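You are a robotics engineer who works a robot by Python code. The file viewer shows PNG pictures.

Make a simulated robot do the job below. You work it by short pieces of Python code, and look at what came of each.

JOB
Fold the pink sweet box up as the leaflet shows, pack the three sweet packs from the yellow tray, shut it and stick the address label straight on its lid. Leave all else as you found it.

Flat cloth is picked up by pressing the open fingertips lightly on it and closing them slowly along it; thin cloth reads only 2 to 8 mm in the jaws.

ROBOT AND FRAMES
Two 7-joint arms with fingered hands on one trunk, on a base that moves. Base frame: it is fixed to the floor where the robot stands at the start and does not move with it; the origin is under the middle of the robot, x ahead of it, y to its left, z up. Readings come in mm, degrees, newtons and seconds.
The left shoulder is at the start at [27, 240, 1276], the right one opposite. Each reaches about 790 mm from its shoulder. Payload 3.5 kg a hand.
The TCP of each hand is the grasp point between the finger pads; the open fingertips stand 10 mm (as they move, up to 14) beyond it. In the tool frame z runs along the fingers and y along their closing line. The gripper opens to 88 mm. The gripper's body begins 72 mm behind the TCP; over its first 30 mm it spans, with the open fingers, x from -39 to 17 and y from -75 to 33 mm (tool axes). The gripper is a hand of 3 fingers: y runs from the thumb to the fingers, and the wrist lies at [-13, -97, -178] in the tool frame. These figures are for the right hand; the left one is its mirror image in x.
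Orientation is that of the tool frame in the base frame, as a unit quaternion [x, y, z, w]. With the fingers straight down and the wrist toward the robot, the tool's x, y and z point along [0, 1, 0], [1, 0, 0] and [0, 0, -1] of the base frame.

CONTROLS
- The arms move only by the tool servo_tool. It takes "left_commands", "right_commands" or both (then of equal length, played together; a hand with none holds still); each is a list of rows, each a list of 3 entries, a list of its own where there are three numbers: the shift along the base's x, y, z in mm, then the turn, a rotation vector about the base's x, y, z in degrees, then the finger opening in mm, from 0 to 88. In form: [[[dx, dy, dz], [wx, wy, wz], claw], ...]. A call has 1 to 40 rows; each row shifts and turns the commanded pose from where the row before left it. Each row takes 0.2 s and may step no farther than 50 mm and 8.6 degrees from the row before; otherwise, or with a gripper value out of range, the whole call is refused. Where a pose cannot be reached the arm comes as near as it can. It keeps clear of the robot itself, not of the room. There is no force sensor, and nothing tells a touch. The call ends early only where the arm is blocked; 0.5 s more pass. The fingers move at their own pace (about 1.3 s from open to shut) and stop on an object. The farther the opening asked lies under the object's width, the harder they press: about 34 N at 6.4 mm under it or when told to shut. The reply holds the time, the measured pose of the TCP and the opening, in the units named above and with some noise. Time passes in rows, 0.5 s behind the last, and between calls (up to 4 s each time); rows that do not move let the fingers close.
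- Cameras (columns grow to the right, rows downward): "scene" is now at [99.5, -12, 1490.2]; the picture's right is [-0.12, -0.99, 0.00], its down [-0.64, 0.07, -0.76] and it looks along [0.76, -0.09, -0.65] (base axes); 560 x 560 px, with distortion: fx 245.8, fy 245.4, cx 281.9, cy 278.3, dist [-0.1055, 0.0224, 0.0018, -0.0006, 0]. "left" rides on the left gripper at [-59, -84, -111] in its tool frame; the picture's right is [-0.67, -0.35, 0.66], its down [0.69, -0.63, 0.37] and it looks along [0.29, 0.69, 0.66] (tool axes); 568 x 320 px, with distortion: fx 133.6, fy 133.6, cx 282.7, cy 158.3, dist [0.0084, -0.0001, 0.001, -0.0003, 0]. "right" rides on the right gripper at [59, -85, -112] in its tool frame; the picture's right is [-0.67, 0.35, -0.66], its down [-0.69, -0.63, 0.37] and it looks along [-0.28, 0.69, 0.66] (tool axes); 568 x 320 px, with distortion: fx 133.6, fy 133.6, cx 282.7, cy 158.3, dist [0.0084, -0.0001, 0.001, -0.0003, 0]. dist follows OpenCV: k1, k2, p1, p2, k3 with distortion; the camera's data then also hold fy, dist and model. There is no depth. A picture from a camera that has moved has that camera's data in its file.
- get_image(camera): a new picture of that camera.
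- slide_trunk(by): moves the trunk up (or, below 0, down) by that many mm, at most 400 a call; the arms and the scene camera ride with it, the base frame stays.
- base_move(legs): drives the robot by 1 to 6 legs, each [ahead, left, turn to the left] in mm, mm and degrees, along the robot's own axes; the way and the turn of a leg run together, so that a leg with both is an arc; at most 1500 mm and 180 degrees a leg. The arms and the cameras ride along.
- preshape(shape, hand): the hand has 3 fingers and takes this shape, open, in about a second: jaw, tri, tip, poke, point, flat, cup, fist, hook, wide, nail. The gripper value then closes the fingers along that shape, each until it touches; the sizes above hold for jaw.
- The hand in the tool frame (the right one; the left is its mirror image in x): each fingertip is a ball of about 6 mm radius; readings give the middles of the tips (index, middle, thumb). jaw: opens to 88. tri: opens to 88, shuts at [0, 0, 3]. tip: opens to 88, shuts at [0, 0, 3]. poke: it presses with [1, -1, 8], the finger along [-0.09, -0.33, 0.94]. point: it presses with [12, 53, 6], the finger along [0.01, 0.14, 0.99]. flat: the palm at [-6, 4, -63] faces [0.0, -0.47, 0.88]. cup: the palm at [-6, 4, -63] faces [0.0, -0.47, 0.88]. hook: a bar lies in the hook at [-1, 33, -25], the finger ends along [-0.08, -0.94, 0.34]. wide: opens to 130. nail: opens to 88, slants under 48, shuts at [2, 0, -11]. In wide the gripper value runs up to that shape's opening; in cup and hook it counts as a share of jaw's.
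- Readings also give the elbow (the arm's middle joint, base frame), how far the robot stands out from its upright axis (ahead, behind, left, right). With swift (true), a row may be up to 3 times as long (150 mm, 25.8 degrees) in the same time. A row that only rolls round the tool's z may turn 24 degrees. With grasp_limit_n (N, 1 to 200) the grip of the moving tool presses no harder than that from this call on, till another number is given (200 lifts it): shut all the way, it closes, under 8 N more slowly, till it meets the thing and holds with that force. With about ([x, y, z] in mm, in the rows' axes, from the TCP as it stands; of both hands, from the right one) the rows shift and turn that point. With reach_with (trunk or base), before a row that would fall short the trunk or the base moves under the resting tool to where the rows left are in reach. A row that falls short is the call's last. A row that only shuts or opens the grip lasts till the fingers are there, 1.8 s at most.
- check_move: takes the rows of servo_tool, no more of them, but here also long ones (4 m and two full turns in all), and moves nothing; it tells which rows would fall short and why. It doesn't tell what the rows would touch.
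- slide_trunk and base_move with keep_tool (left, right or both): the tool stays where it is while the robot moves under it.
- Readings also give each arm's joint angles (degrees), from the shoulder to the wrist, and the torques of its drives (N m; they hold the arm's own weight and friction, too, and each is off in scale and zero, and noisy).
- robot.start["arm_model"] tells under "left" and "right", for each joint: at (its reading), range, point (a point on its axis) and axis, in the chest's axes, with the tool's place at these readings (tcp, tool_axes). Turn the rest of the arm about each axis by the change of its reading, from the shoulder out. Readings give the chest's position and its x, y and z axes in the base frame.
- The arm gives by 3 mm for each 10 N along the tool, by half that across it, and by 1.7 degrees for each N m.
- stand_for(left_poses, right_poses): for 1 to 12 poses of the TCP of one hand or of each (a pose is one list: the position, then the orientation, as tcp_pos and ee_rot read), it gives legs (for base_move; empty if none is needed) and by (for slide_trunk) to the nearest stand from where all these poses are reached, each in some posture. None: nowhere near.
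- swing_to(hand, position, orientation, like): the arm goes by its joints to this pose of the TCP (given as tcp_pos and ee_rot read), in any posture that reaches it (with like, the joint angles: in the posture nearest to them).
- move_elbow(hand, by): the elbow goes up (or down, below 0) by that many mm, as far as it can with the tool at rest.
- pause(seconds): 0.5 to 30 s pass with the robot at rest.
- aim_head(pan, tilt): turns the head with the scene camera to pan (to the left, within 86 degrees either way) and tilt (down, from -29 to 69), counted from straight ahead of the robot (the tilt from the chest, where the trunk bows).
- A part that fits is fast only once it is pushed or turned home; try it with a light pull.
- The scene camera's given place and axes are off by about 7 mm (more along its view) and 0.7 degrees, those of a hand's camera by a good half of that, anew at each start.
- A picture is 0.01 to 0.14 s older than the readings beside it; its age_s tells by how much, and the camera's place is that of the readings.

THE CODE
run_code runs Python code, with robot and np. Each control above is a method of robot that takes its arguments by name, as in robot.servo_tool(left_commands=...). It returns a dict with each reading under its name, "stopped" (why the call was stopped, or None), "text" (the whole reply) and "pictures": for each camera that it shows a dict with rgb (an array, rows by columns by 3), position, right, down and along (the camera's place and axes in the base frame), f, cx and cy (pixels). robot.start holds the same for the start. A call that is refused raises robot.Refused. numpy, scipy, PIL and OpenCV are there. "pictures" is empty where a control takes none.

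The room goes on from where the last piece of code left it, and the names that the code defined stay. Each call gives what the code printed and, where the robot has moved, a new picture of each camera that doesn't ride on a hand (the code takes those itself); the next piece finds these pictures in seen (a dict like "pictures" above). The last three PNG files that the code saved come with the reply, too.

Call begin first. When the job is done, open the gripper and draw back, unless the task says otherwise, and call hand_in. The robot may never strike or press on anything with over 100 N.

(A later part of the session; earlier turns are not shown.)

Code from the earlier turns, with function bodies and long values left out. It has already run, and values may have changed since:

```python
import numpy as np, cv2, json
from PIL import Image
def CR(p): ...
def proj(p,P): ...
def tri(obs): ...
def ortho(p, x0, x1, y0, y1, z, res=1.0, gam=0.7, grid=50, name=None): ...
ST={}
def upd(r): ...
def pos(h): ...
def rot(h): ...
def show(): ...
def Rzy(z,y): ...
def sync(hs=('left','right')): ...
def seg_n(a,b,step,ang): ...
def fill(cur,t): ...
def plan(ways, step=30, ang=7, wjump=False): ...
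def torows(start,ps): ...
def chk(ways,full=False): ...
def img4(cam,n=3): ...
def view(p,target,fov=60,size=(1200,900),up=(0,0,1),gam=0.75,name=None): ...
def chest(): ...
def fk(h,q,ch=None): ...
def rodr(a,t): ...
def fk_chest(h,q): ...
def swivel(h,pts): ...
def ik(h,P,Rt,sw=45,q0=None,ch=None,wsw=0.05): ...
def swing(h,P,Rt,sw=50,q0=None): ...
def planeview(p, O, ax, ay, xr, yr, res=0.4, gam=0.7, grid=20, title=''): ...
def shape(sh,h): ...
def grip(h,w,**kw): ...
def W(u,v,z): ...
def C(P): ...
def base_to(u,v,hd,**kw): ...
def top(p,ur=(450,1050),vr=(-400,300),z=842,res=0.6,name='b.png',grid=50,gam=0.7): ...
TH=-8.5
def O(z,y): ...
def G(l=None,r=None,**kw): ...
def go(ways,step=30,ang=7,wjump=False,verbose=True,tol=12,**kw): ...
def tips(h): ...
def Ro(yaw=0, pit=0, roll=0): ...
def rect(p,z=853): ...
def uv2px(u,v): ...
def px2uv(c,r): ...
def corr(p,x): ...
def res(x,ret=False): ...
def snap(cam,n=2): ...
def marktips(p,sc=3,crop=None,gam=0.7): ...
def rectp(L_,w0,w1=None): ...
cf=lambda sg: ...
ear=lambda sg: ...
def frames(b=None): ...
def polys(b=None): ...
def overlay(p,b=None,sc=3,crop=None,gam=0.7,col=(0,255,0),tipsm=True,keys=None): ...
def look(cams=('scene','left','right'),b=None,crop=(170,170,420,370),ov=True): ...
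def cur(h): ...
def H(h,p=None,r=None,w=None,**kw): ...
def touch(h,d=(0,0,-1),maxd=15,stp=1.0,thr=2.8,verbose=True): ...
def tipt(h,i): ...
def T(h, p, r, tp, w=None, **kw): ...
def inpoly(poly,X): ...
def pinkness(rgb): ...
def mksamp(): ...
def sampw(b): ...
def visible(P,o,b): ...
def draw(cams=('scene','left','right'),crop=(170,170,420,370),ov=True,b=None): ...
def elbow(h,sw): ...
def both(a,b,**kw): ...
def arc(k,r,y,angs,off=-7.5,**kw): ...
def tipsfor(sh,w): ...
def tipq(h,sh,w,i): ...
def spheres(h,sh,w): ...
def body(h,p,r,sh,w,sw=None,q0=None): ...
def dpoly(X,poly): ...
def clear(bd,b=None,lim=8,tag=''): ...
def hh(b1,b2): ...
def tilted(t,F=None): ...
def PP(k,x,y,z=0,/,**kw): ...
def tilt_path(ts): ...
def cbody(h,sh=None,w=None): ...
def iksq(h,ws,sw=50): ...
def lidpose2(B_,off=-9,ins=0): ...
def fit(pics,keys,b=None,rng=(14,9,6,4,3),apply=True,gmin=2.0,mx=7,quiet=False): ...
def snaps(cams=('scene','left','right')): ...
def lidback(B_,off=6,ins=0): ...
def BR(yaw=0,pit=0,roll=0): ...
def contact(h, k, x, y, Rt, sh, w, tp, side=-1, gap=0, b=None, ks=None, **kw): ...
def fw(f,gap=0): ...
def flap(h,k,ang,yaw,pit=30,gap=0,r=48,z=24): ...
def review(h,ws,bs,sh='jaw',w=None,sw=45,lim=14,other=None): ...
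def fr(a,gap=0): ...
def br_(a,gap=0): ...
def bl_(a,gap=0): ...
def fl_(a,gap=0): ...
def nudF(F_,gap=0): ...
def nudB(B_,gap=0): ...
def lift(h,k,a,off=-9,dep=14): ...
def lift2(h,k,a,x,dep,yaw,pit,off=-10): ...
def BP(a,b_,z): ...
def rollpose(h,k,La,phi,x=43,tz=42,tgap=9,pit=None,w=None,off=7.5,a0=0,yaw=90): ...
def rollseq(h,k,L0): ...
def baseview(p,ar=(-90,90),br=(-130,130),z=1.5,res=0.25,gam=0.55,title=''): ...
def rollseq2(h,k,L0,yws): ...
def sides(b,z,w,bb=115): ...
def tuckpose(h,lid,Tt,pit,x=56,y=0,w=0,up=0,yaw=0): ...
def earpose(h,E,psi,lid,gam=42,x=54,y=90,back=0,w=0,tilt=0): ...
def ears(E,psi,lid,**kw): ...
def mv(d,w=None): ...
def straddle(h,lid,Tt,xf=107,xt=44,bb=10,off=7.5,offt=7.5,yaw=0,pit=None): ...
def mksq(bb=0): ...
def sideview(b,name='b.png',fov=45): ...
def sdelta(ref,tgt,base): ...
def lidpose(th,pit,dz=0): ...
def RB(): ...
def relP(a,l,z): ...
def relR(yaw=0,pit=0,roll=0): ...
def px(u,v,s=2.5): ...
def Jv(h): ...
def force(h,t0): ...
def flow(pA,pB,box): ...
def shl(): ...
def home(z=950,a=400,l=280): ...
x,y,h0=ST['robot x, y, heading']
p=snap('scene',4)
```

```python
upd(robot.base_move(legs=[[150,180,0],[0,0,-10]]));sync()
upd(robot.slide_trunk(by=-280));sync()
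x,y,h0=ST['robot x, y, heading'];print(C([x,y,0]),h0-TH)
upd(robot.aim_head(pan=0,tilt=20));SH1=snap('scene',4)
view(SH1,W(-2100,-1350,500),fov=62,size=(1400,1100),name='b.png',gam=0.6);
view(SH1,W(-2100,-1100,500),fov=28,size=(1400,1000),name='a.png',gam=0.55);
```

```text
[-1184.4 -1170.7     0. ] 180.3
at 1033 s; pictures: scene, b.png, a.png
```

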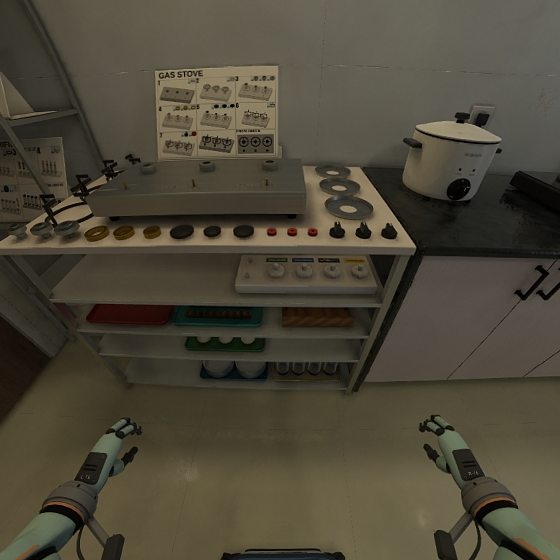

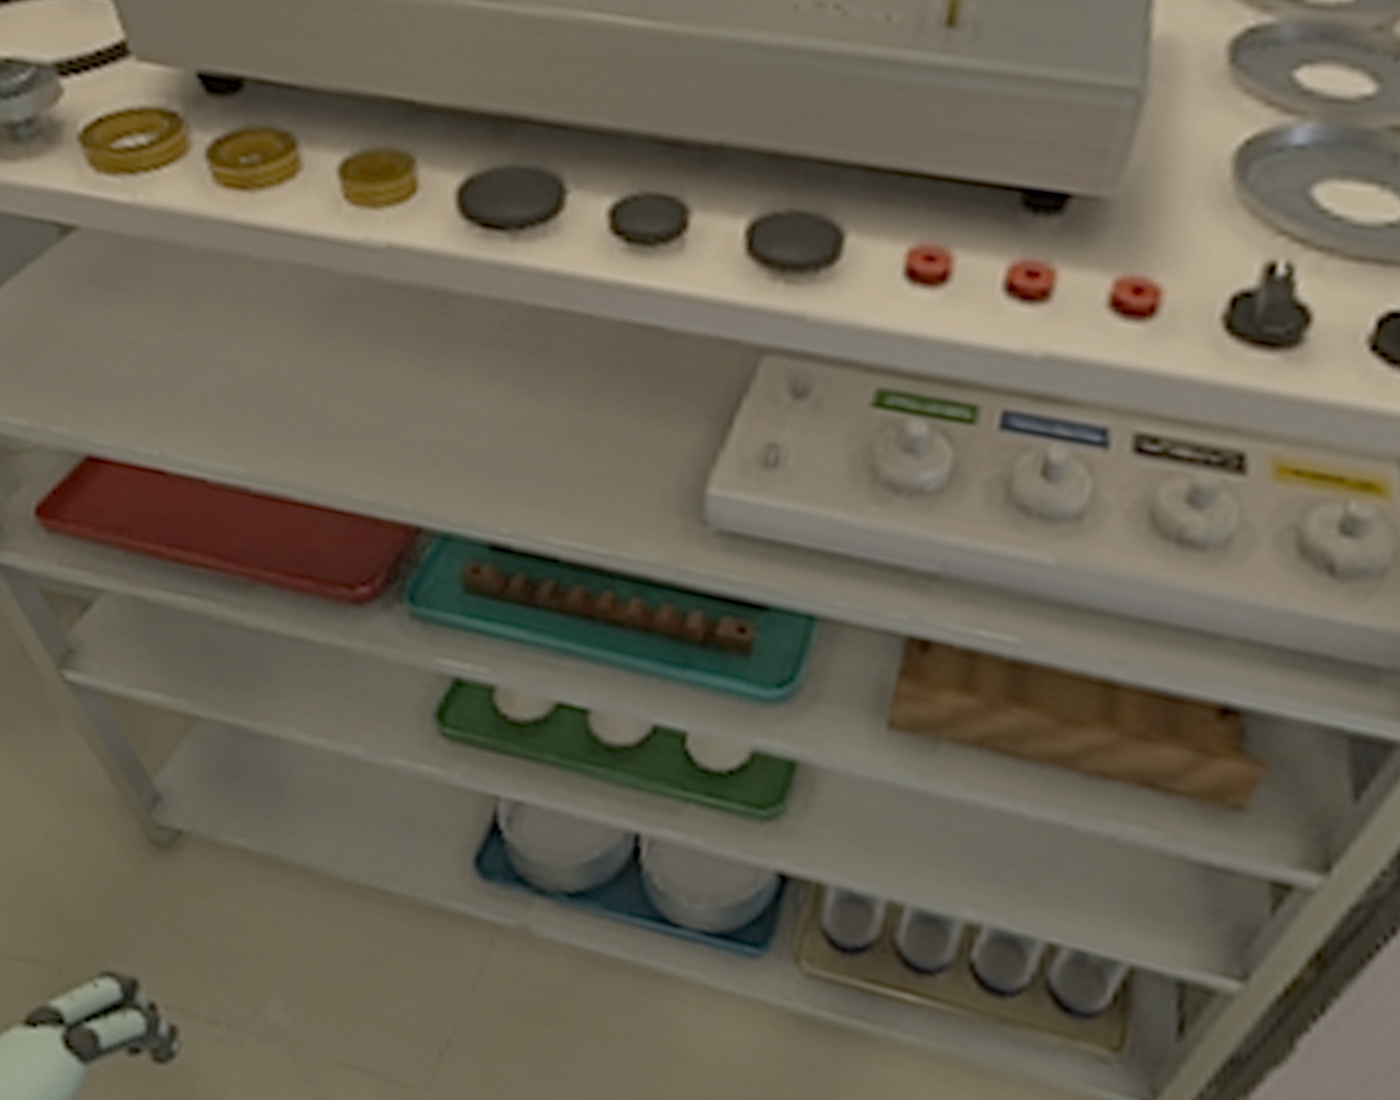

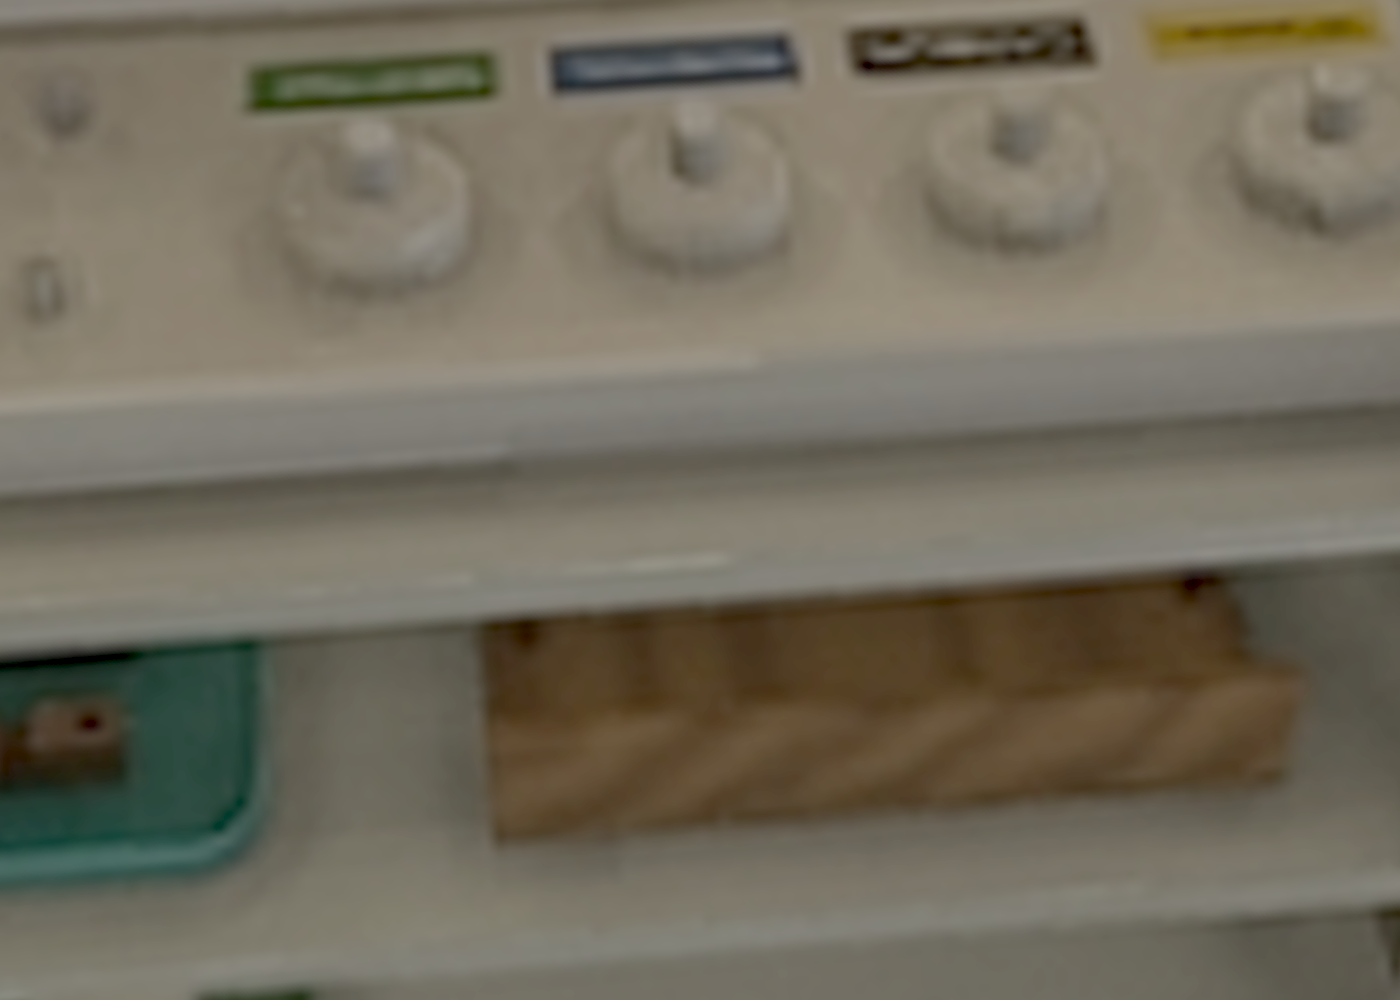

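```python
upd(robot.slide_trunk(by=280));sync()
upd(robot.base_move(legs=[[0,-900,0],[0,0,-90]]));sync()
x,y,h0=ST['robot x, y, heading'];print(C([x,y,0]),h0-TH)
home(z=1050,a=430)
upd(robot.base_move(legs=[[700,0,0],[0,0,-90]]));sync()
x,y,h0=ST['robot x, y, heading'];print(C([x,y,0]),h0-TH)
base_to(-130,600,0)
upd(robot.aim_head(pan=5,tilt=35));CH1=snap('scene',4)
view(CH1,W(600,720,940),fov=50,size=(1400,1100),name='a.png',gam=0.6);
```

```text
[-1190.  -269.     0.] 90.4
every row is in reach
left fingertips at the last pose, as now bent (base frame): [[-1426.0, 390.0, 1054.0], [-1440.0, 391.0, 1055.0], [-1435.0, 362.0, 1038.0]]
right fingertips at the last pose, as now bent (base frame): [[-882.0, 312.0, 1055.0], [-868.0, 310.0, 1055.0], [-881.0, 284.0, 1039.0]]
left at [-1474.    159.   1049.4] err [-1.  -0.1 -0.6] rot err 0.5 w 19.0 sw 22 q [-2, 20, 3, 136, 33, -77, 34]
right at [-913.2  164.3 1050.1] err [-0.2  1.3  0.1] rot err 0.3 w 20.2 sw 20 q [-2, 17, 4, 136, 33, -78, 32]
[-1190.4   432.4     0. ] -0.5
base [-134.9  603.1    0. ] 0.1999999999999993
at 1061 s; pictures: scene, a.png
```

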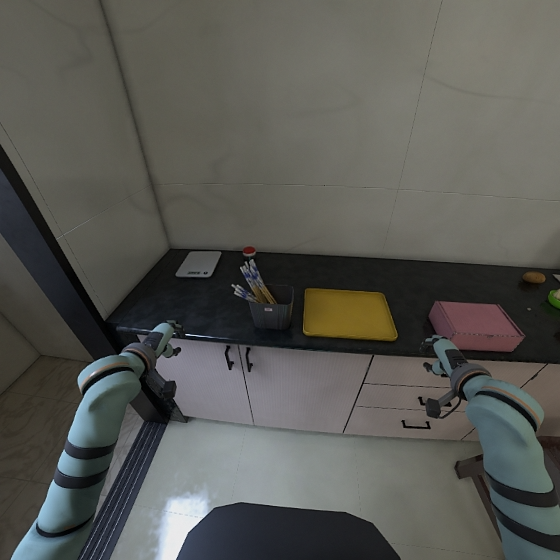

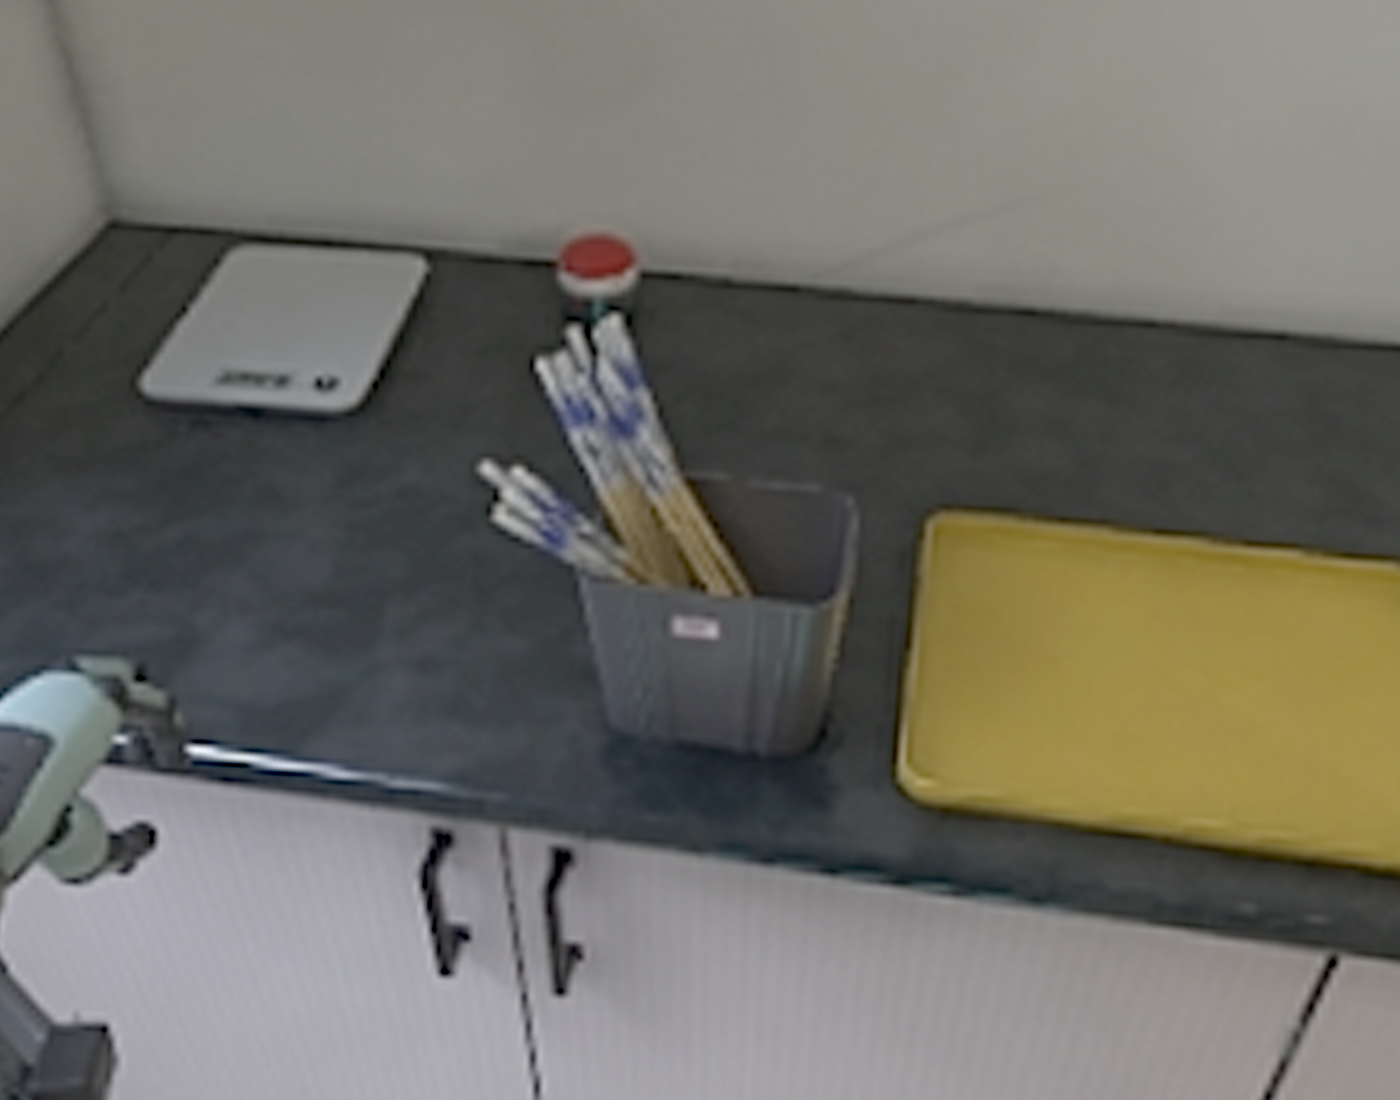

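```python
base_to(-20,560,0)
ws=[H('left',(440,860,1080),Ro(-25,40),20)]
r=chk(ws)
if 'short' not in r['text']: go(ws)
CH2=snap('scene',4);CH3=snap('left',4)
cv1=view(CH1,W(560,750,1020),fov=20,size=(1100,1000),name='a.png',gam=0.6)
cv2_=view(CH2,W(560,750,1020),fov=23,size=(1100,1000),name='b.png',gam=0.6)
cv3=view(CH3,W(560,750,1020),fov=60,size=(1100,1000),name='c.png',gam=0.6)
```

```text
base [-20.8 563.    0. ] 0.0
every row is in reach
left fingertips at the last pose, as now bent (base frame): [[569.0, 773.0, 1088.0], [576.0, 785.0, 1089.0], [550.0, 792.0, 1068.0]]
left at [ 438.   860.3 1079.9] err [-2.   0.3 -0.1] rot err 0.3 w 19.0 sw 50 q [-3, 45, 6, 122, 71, -41, 1]
at 1065 s; pictures: scene, a.png, b.png, c.png
```

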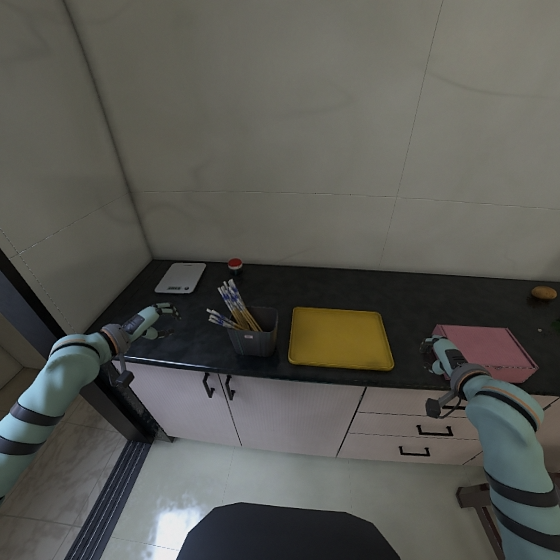

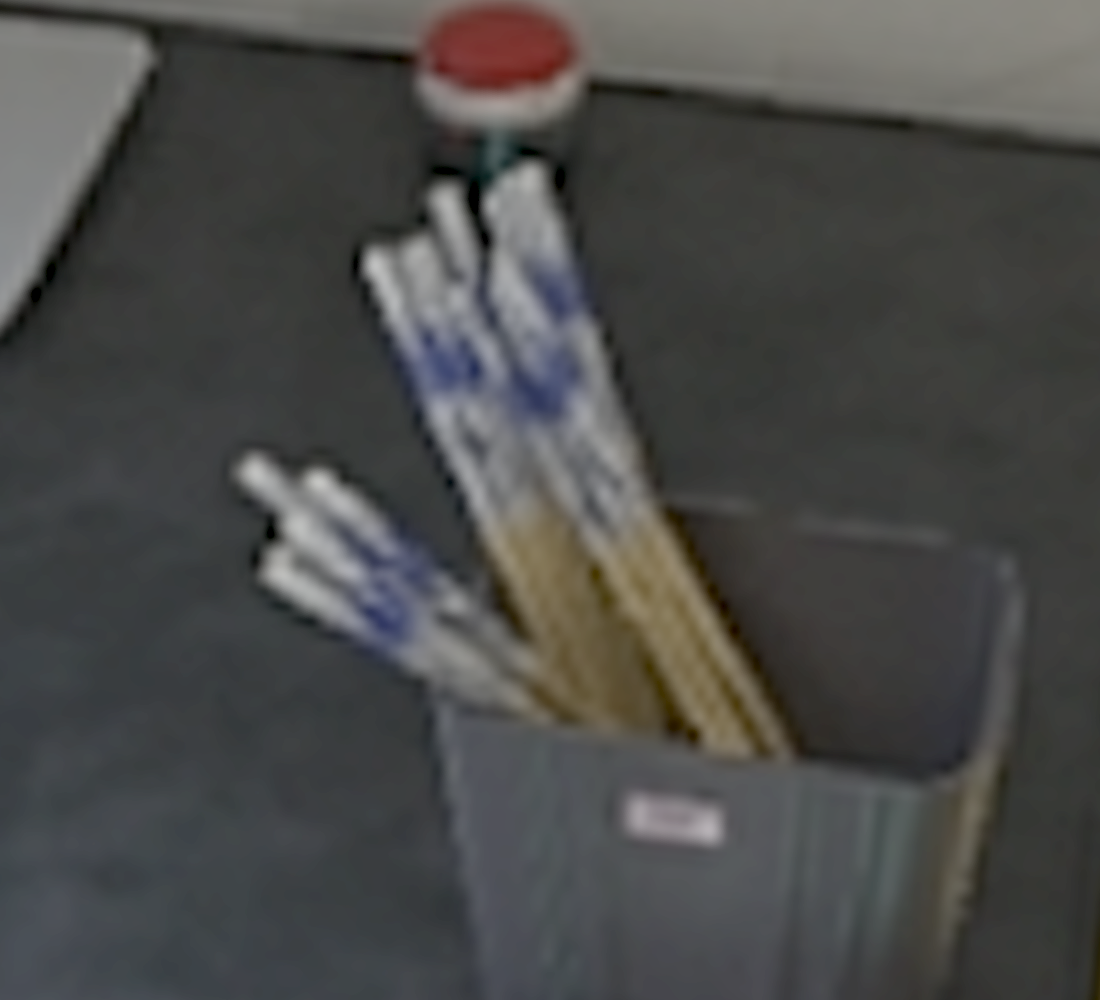

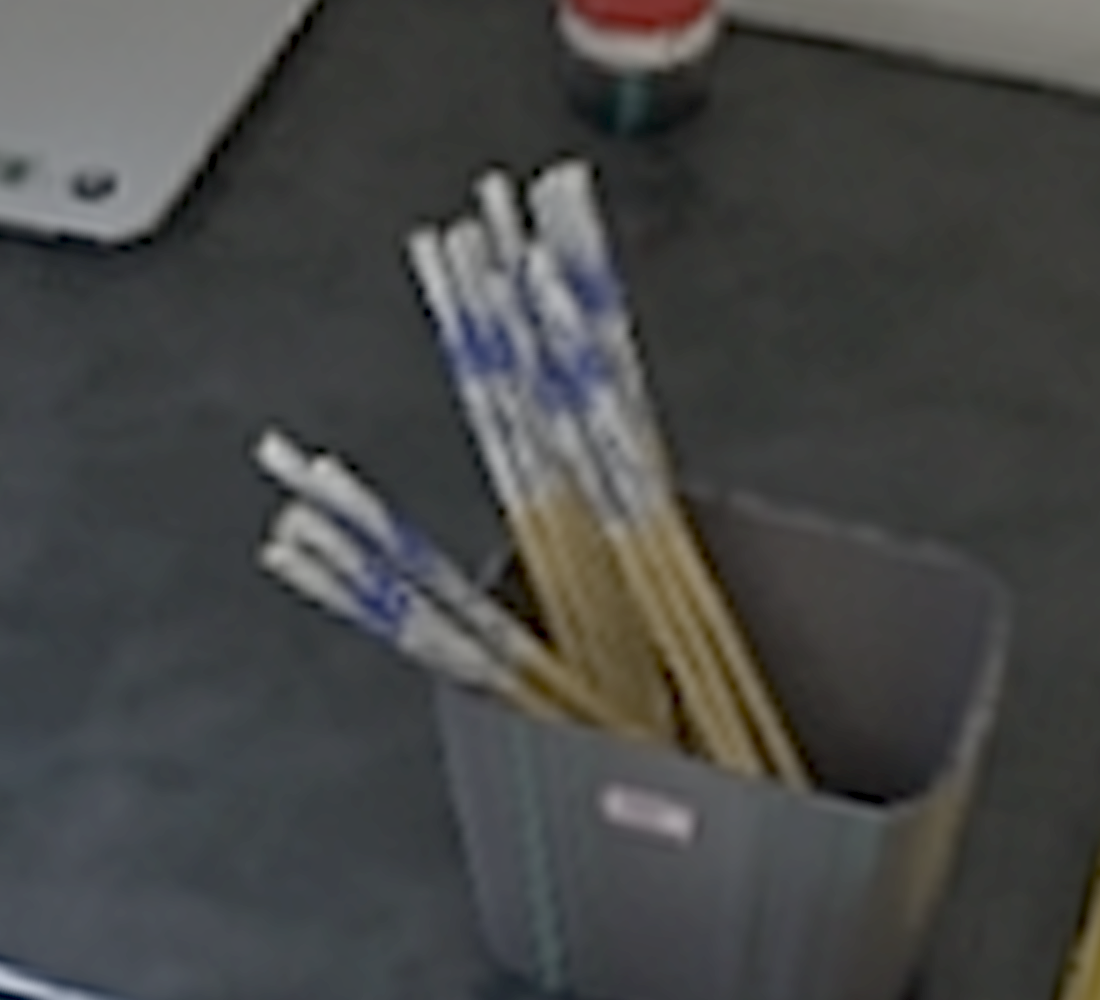

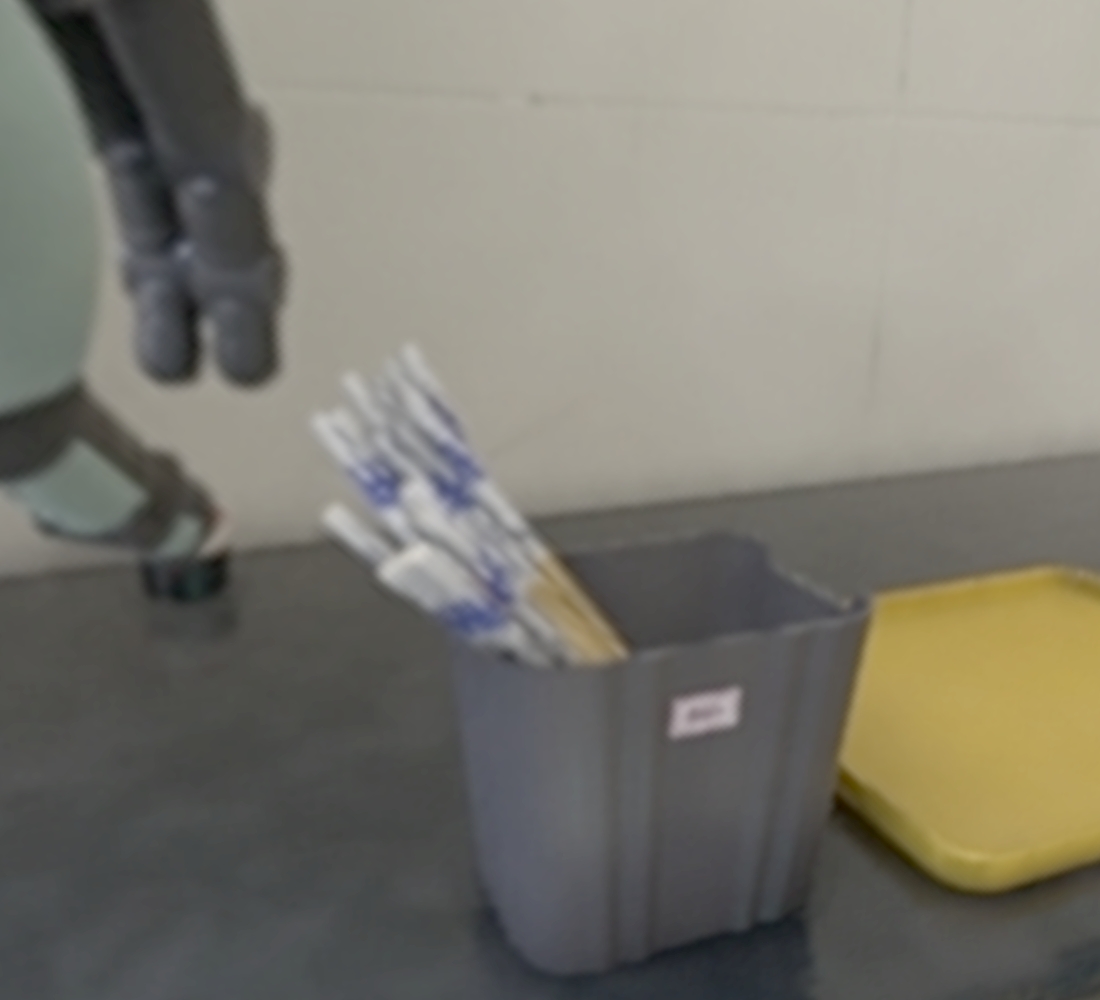

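```python
for a,b,c in[((270,565),(270,550),(385,572)),((248,465),(268,440),(330,515)),((315,478),(320,465),(412,490)),((530,168),(572,168),(408,350)),((675,817),(648,812),(705,712))]:
    P=tri([(cv1,a),(cv2_,b),(cv3,c)]);print(C(P).round(1),[np.round(proj(v_,P[None])[0]-x).tolist() for v_,x in((cv1,a),(cv2_,b),(cv3,c))])
```

```text
[ 522.3  813.  1016.1] [[-4.0, 3.0], [2.0, -5.0], [3.0, 2.0]]
[ 547.3  824.6 1027.5] [[1.0, -0.0], [0.0, 2.0], [-2.0, -1.0]]
[ 534.4  803.  1036.4] [[0.0, 1.0], [1.0, 2.0], [-2.0, -2.0]]
[ 647.6  775.7 1060.5] [[0.0, 2.0], [1.0, 1.0], [-2.0, -1.0]]
[523.8 708.6 951.6] [[1.0, 3.0], [-1.0, -1.0], [-1.0, -2.0]]
at 1065 s; pictures: none, as the robot has not moved
```

```python
ws=[H('left',(460,820,1030),Ro(-10,50),2),H('left',(492,808,1008),Ro(-10,50),2)]
r=chk(ws)
if 'short' not in r['text']:
    go(ws,step=15)
    pa=snap('scene',3)
    go(H('left',(497,808,1008)),step=2)
    t0=np.array(ST['left_joint torques']);tt0=np.array(ST['left_fingertips'])
    for u in np.arange(500,528,2.5):
        go(H('left',(u,808,1008)),verbose=False)
        F=force('left',t0);e=C(pos('left'))[0]-u
        print(u,'err %.1f'%e,'F',F.round(1),'tips u',tips('left')[:,0].round(1),'dt',np.abs(np.array(ST['left_fingertips'])-tt0).max(1).round(1))
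        if np.linalg.norm(F)>5.5: break
    pb=snap('scene',3);pl_=snap('left',3)
    va=view(pa,W(560,750,1000),fov=28,size=(1100,1000),gam=0.6);vb=view(pb,W(560,750,1000),fov=28,size=(1100,1000),gam=0.6,name='b.png')
    Image.fromarray(np.stack([va['rgb'][...,1],vb['rgb'][...,1],vb['rgb'][...,1]],-1)).save('a.png')
    view(pl_,W(530,790,1000),fov=60,size=(1100,1000),name='c.png',gam=0.6)
```

```text
every row is in reach
left fingertips at the last pose, as now bent (base frame): [[615.0, 717.0, 1018.0], [618.0, 731.0, 1019.0], [595.0, 729.0, 994.0]]
left at [ 489.7  808.3 1009.8] err [-2.3  0.3  1.8] rot err 0.3 w 0.0 sw 17 q [0, 14, 0, 112, 35, -26, -6]
left at [ 494.5  807.6 1009.5] err [-2.5 -0.4  1.5] rot err 0.3 w 0.0 sw 17 q [0, 14, 0, 111, 35, -26, -6]
500.0 err -2.6 F [-1.2  0.5  0.4] tips u [503.7 506.6 495. ] dt [0. 0. 0.]
502.5 err -2.3 F [0.  0.3 0.3] tips u [506.5 509.4 497.8] dt [0. 0. 0.]
505.0 err -1.4 F [ 0.9  0.3 -0.1] tips u [509.9 512.8 501.2] dt [0. 0. 0.]
507.5 err -2.9 F [0.4 0.2 0.3] tips u [510.9 513.8 502.2] dt [0. 0. 0.]
510.0 err -1.7 F [0.1 0.1 0.1] tips u [514.6 517.5 505.9] dt [0. 0. 0.]
512.5 err -2.3 F [ 3.1 -0.  -0.2] tips u [516.6 519.4 507.8] dt [0. 0. 0.]
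515.0 err -2.0 F [0.8 0.  0.2] tips u [519.3 522.1 510.6] dt [0. 0. 0.]
517.5 err -1.5 F [1.6 0.1 0.2] tips u [522.3 525.2 513.6] dt [0. 0. 0.]
520.0 err -1.8 F [ 4.1 -0.2  0.1] tips u [524.5 527.4 515.8] dt [0. 0. 0.]
522.5 err -2.1 F [ 3.2  0.  -0.1] tips u [526.7 529.6 518. ] dt [0. 0. 0.]
525.0 err -1.2 F [ 2.6 -0.3  0.3] tips u [530.1 533.  521.4] dt [0. 0. 0.]
527.5 err -1.9 F [3.7 0.6 0.2] tips u [531.9 534.8 523.2] dt [0. 0. 0.]
at 1077 s; pictures: scene, b.png, a.png, c.png
```

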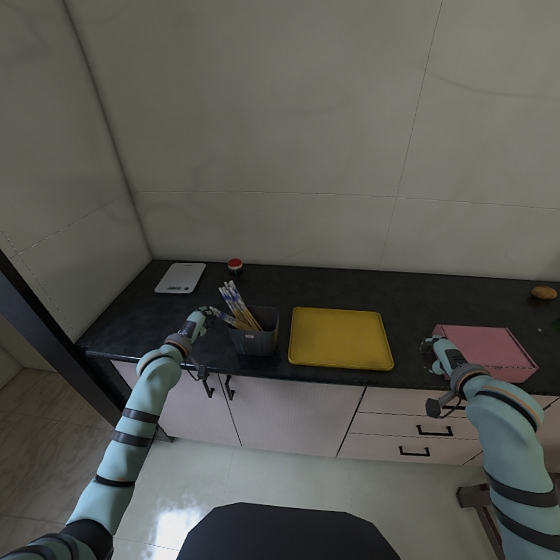

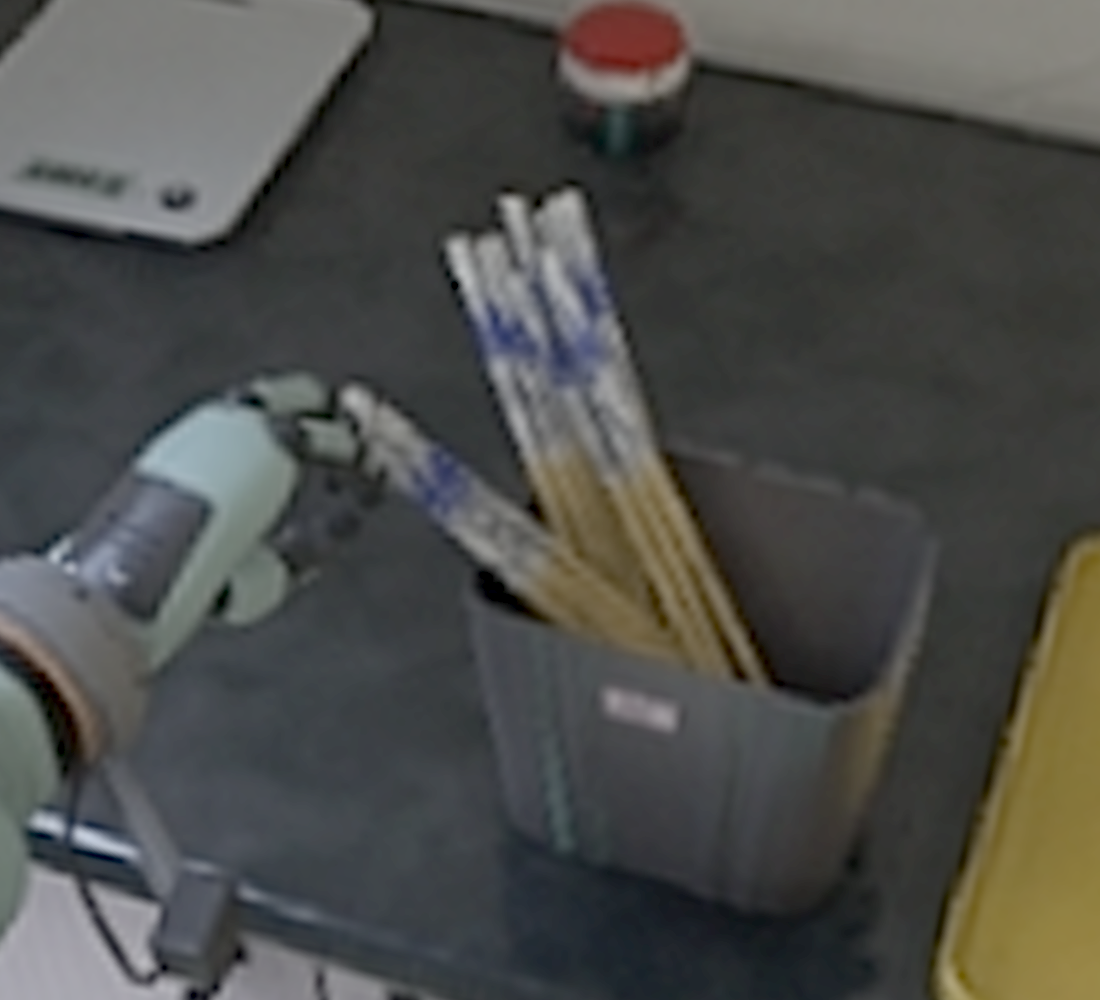

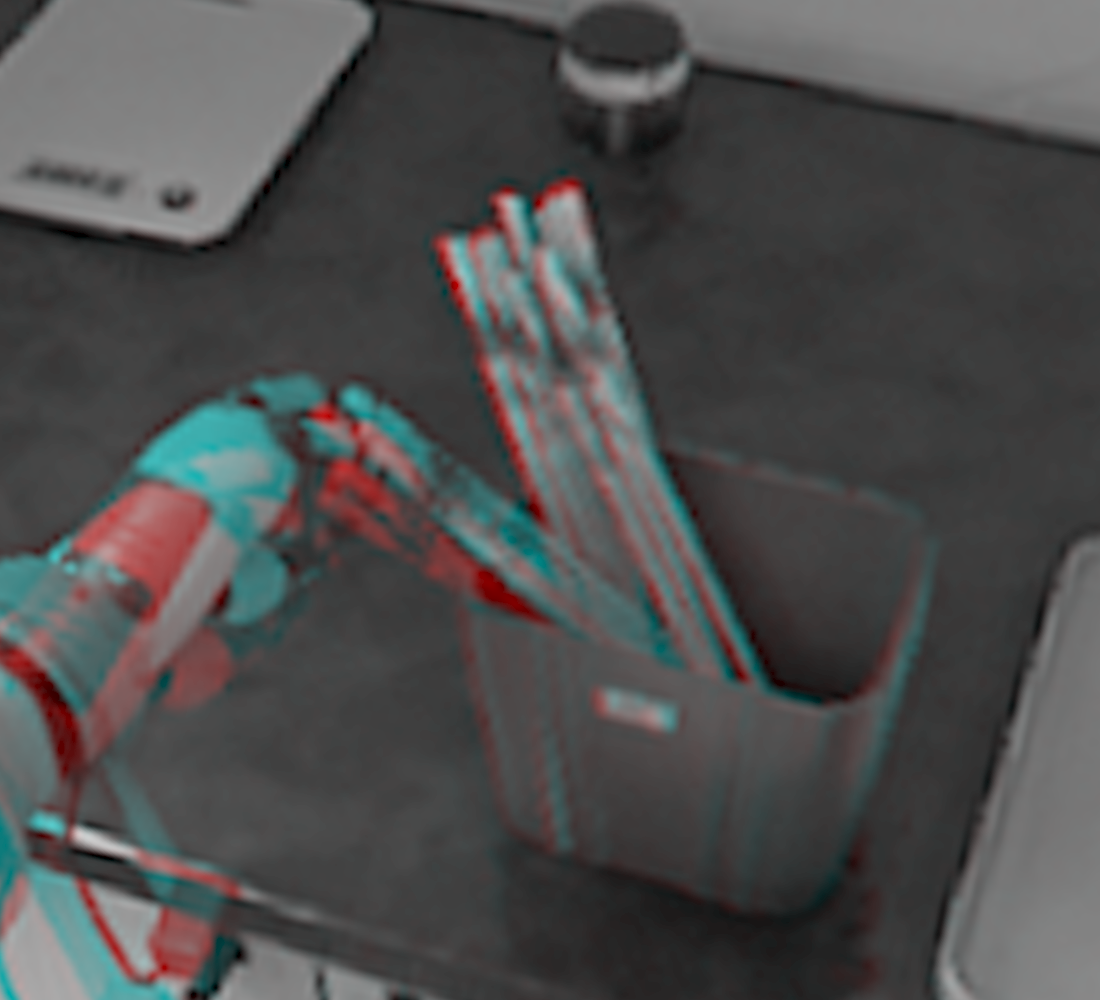

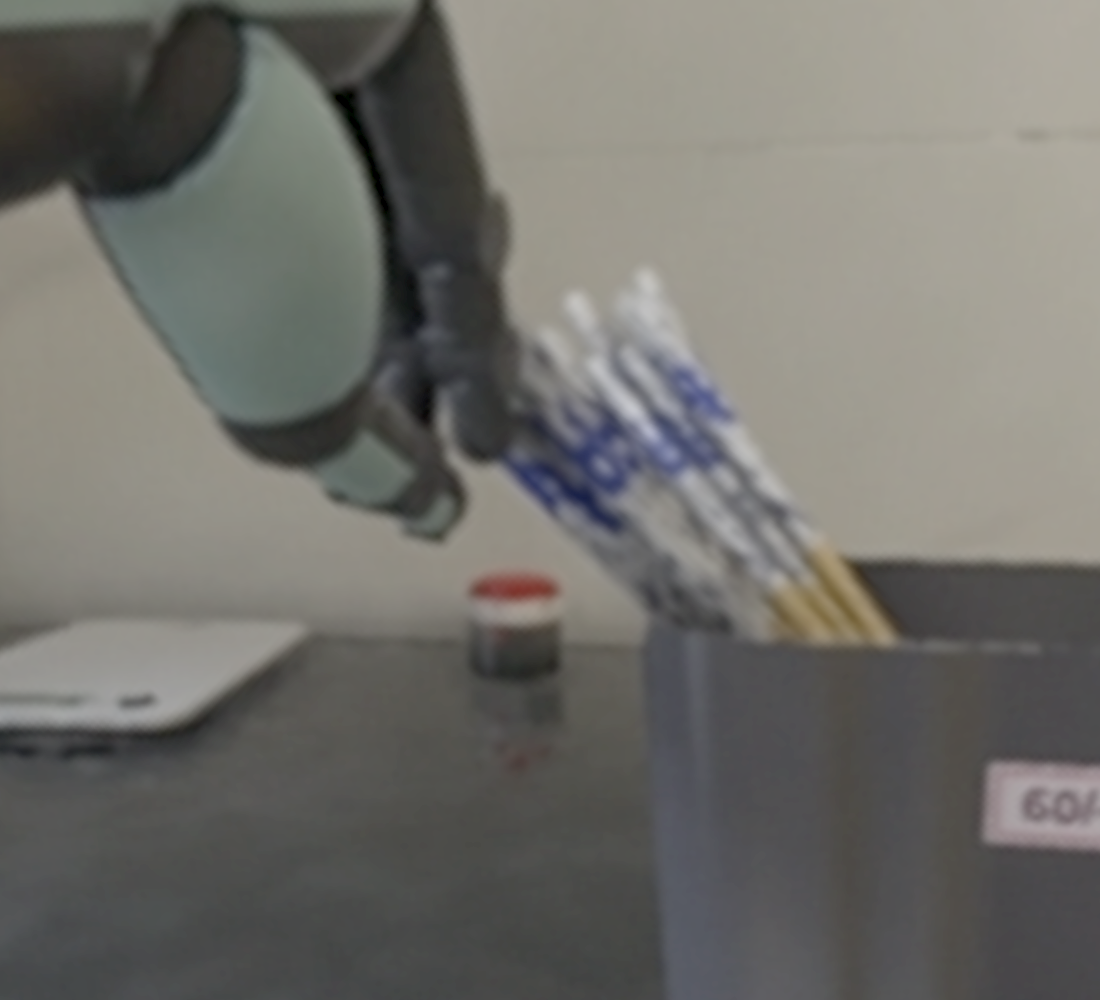

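```python
go(H('left',(490,808,1008)),step=2)
go(H('left',(440,850,1060),Ro(-25,40),20),step=15)
pb=snap('scene',4);pl_=snap('left',4)
vb=view(pb,W(560,750,1000),fov=28,size=(1100,1000),gam=0.6,name='b.png')
Image.fromarray(np.stack([va['rgb'][...,1],vb['rgb'][...,1],vb['rgb'][...,1]],-1)).save('a.png')
vl=view(pl_,W(560,770,1000),fov=50,size=(1100,1000),name='c.png',gam=0.6)
```

```text
left at [ 488.4  807.2 1009.6] err [-1.6 -0.8  1.6] rot err 0.3 w 0.0 sw 16 q [-1, 13, 1, 112, 36, -27, -8]
left at [ 436.   849.6 1061.6] err [-4.  -0.4  1.6] rot err 0.3 w 17.4 sw 50 q [-4, 44, 3, 122, 68, -38, 0]
at 1083 s; pictures: scene, b.png, a.png, c.png
```

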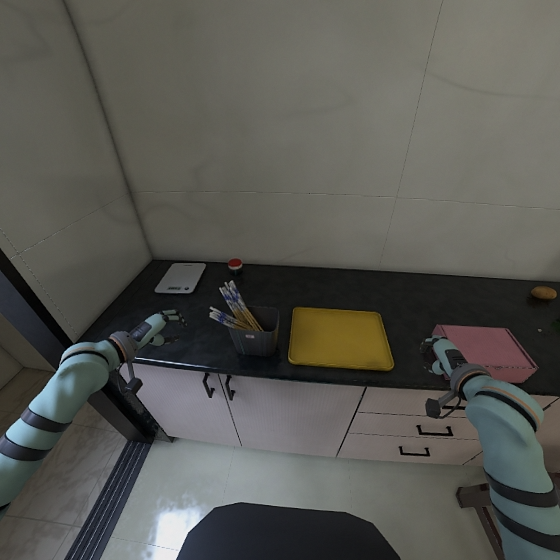

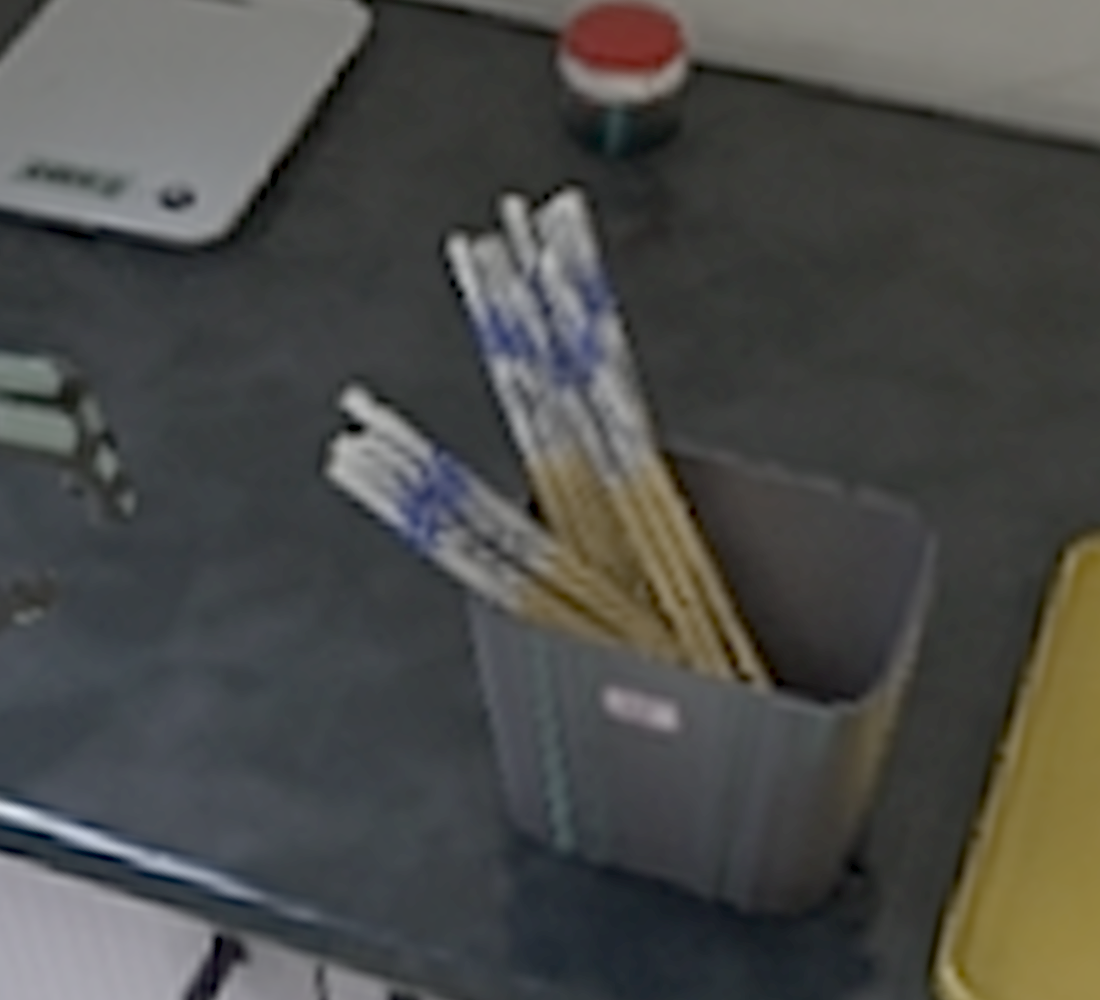

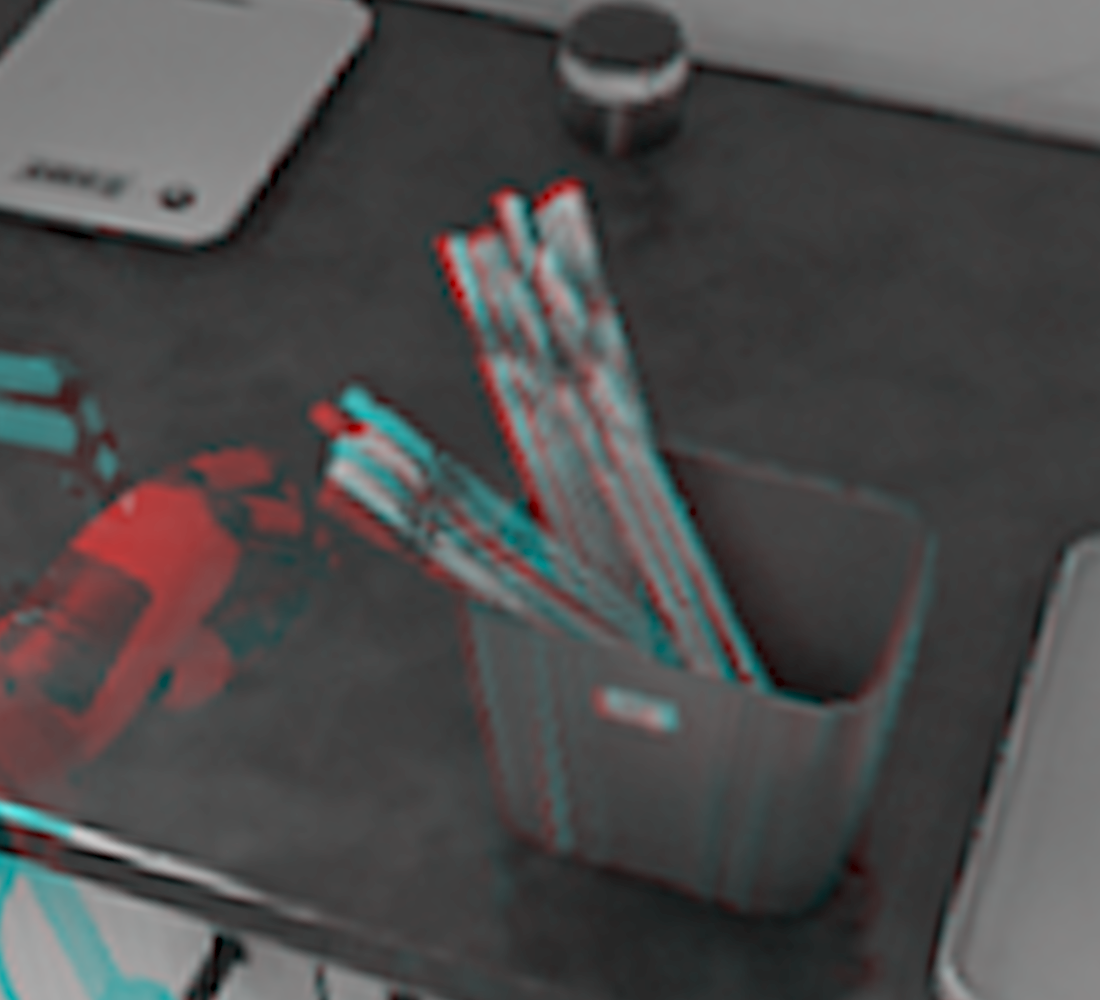

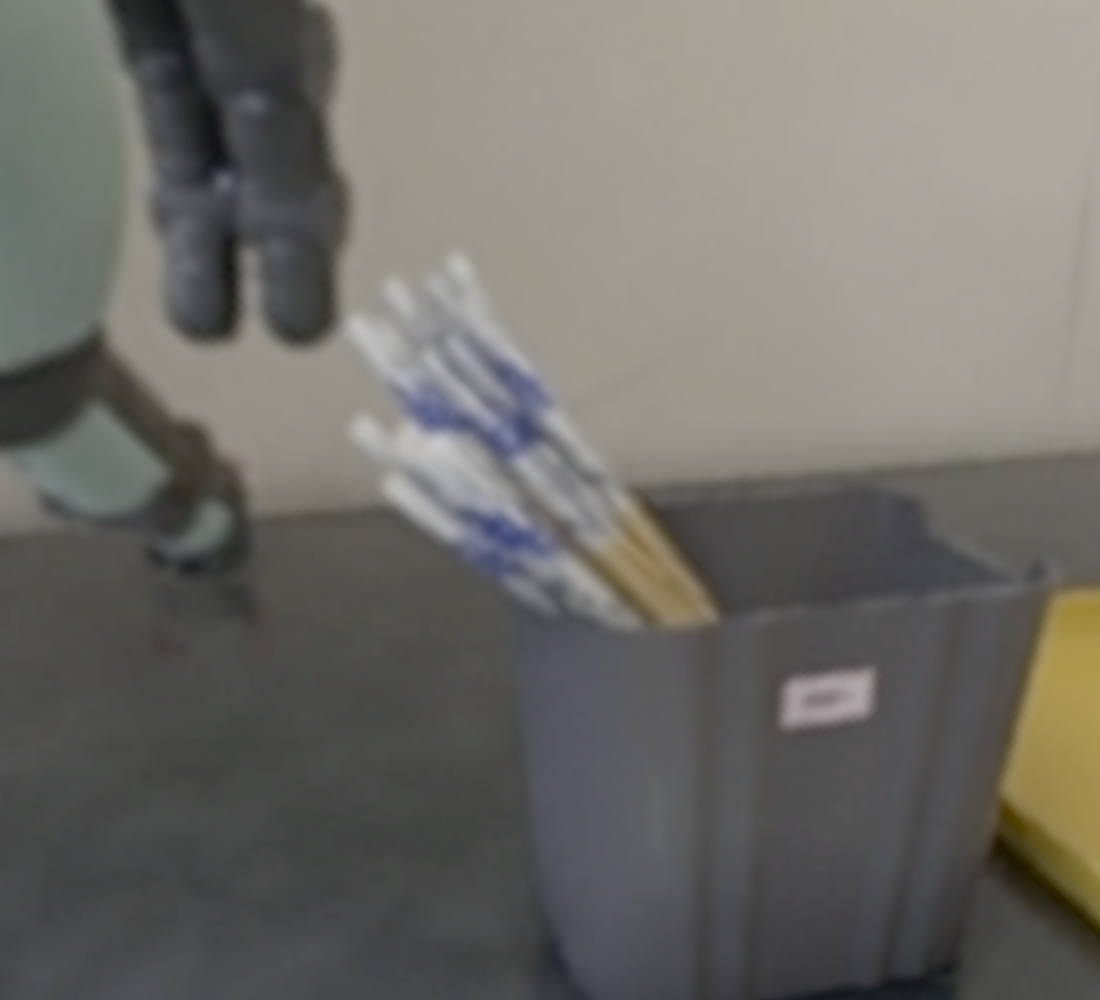

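```python
top(pb,ur=(430,800),vr=(200,650),z=868,res=0.4,name='b.png',grid=50);TRAYPIC=pb
home(z=1080,a=430)
base_to(-560,300,0)
base_to(-560,-560,-90)
upd(robot.aim_head(pan=30,tilt=50));K1=snap('scene',4)
Image.fromarray((255*(K1['rgb']/255.)**0.65).astype(np.uint8)).resize((1400,1400),Image.LANCZOS).save('a.png')
```

```text
every row is in reach
left fingertips at the last pose, as now bent (base frame): [[541.0, 766.0, 1086.0], [543.0, 780.0, 1086.0], [513.0, 776.0, 1070.0]]
right fingertips at the last pose, as now bent (base frame): [[459.0, 223.0, 1088.0], [457.0, 209.0, 1088.0], [431.0, 222.0, 1072.0]]
left at [ 406.1  843.9 1082.1] err [-2.7  0.8  2.1] rot err 0.5 w 17.5 sw 27 q [1, 25, 4, 140, 38, -84, 42]
right at [ 406.4  282.7 1081.9] err [-2.5 -0.4  1.9] rot err 0.3 w 20.2 sw 19 q [1, 18, 6, 141, 38, -87, 36]
base [-555.2  296.2    0. ] 0.3000000000000007
base [-561.6 -560.8    0. ] -91.3
at 1097 s; pictures: scene, b.png, a.png
```

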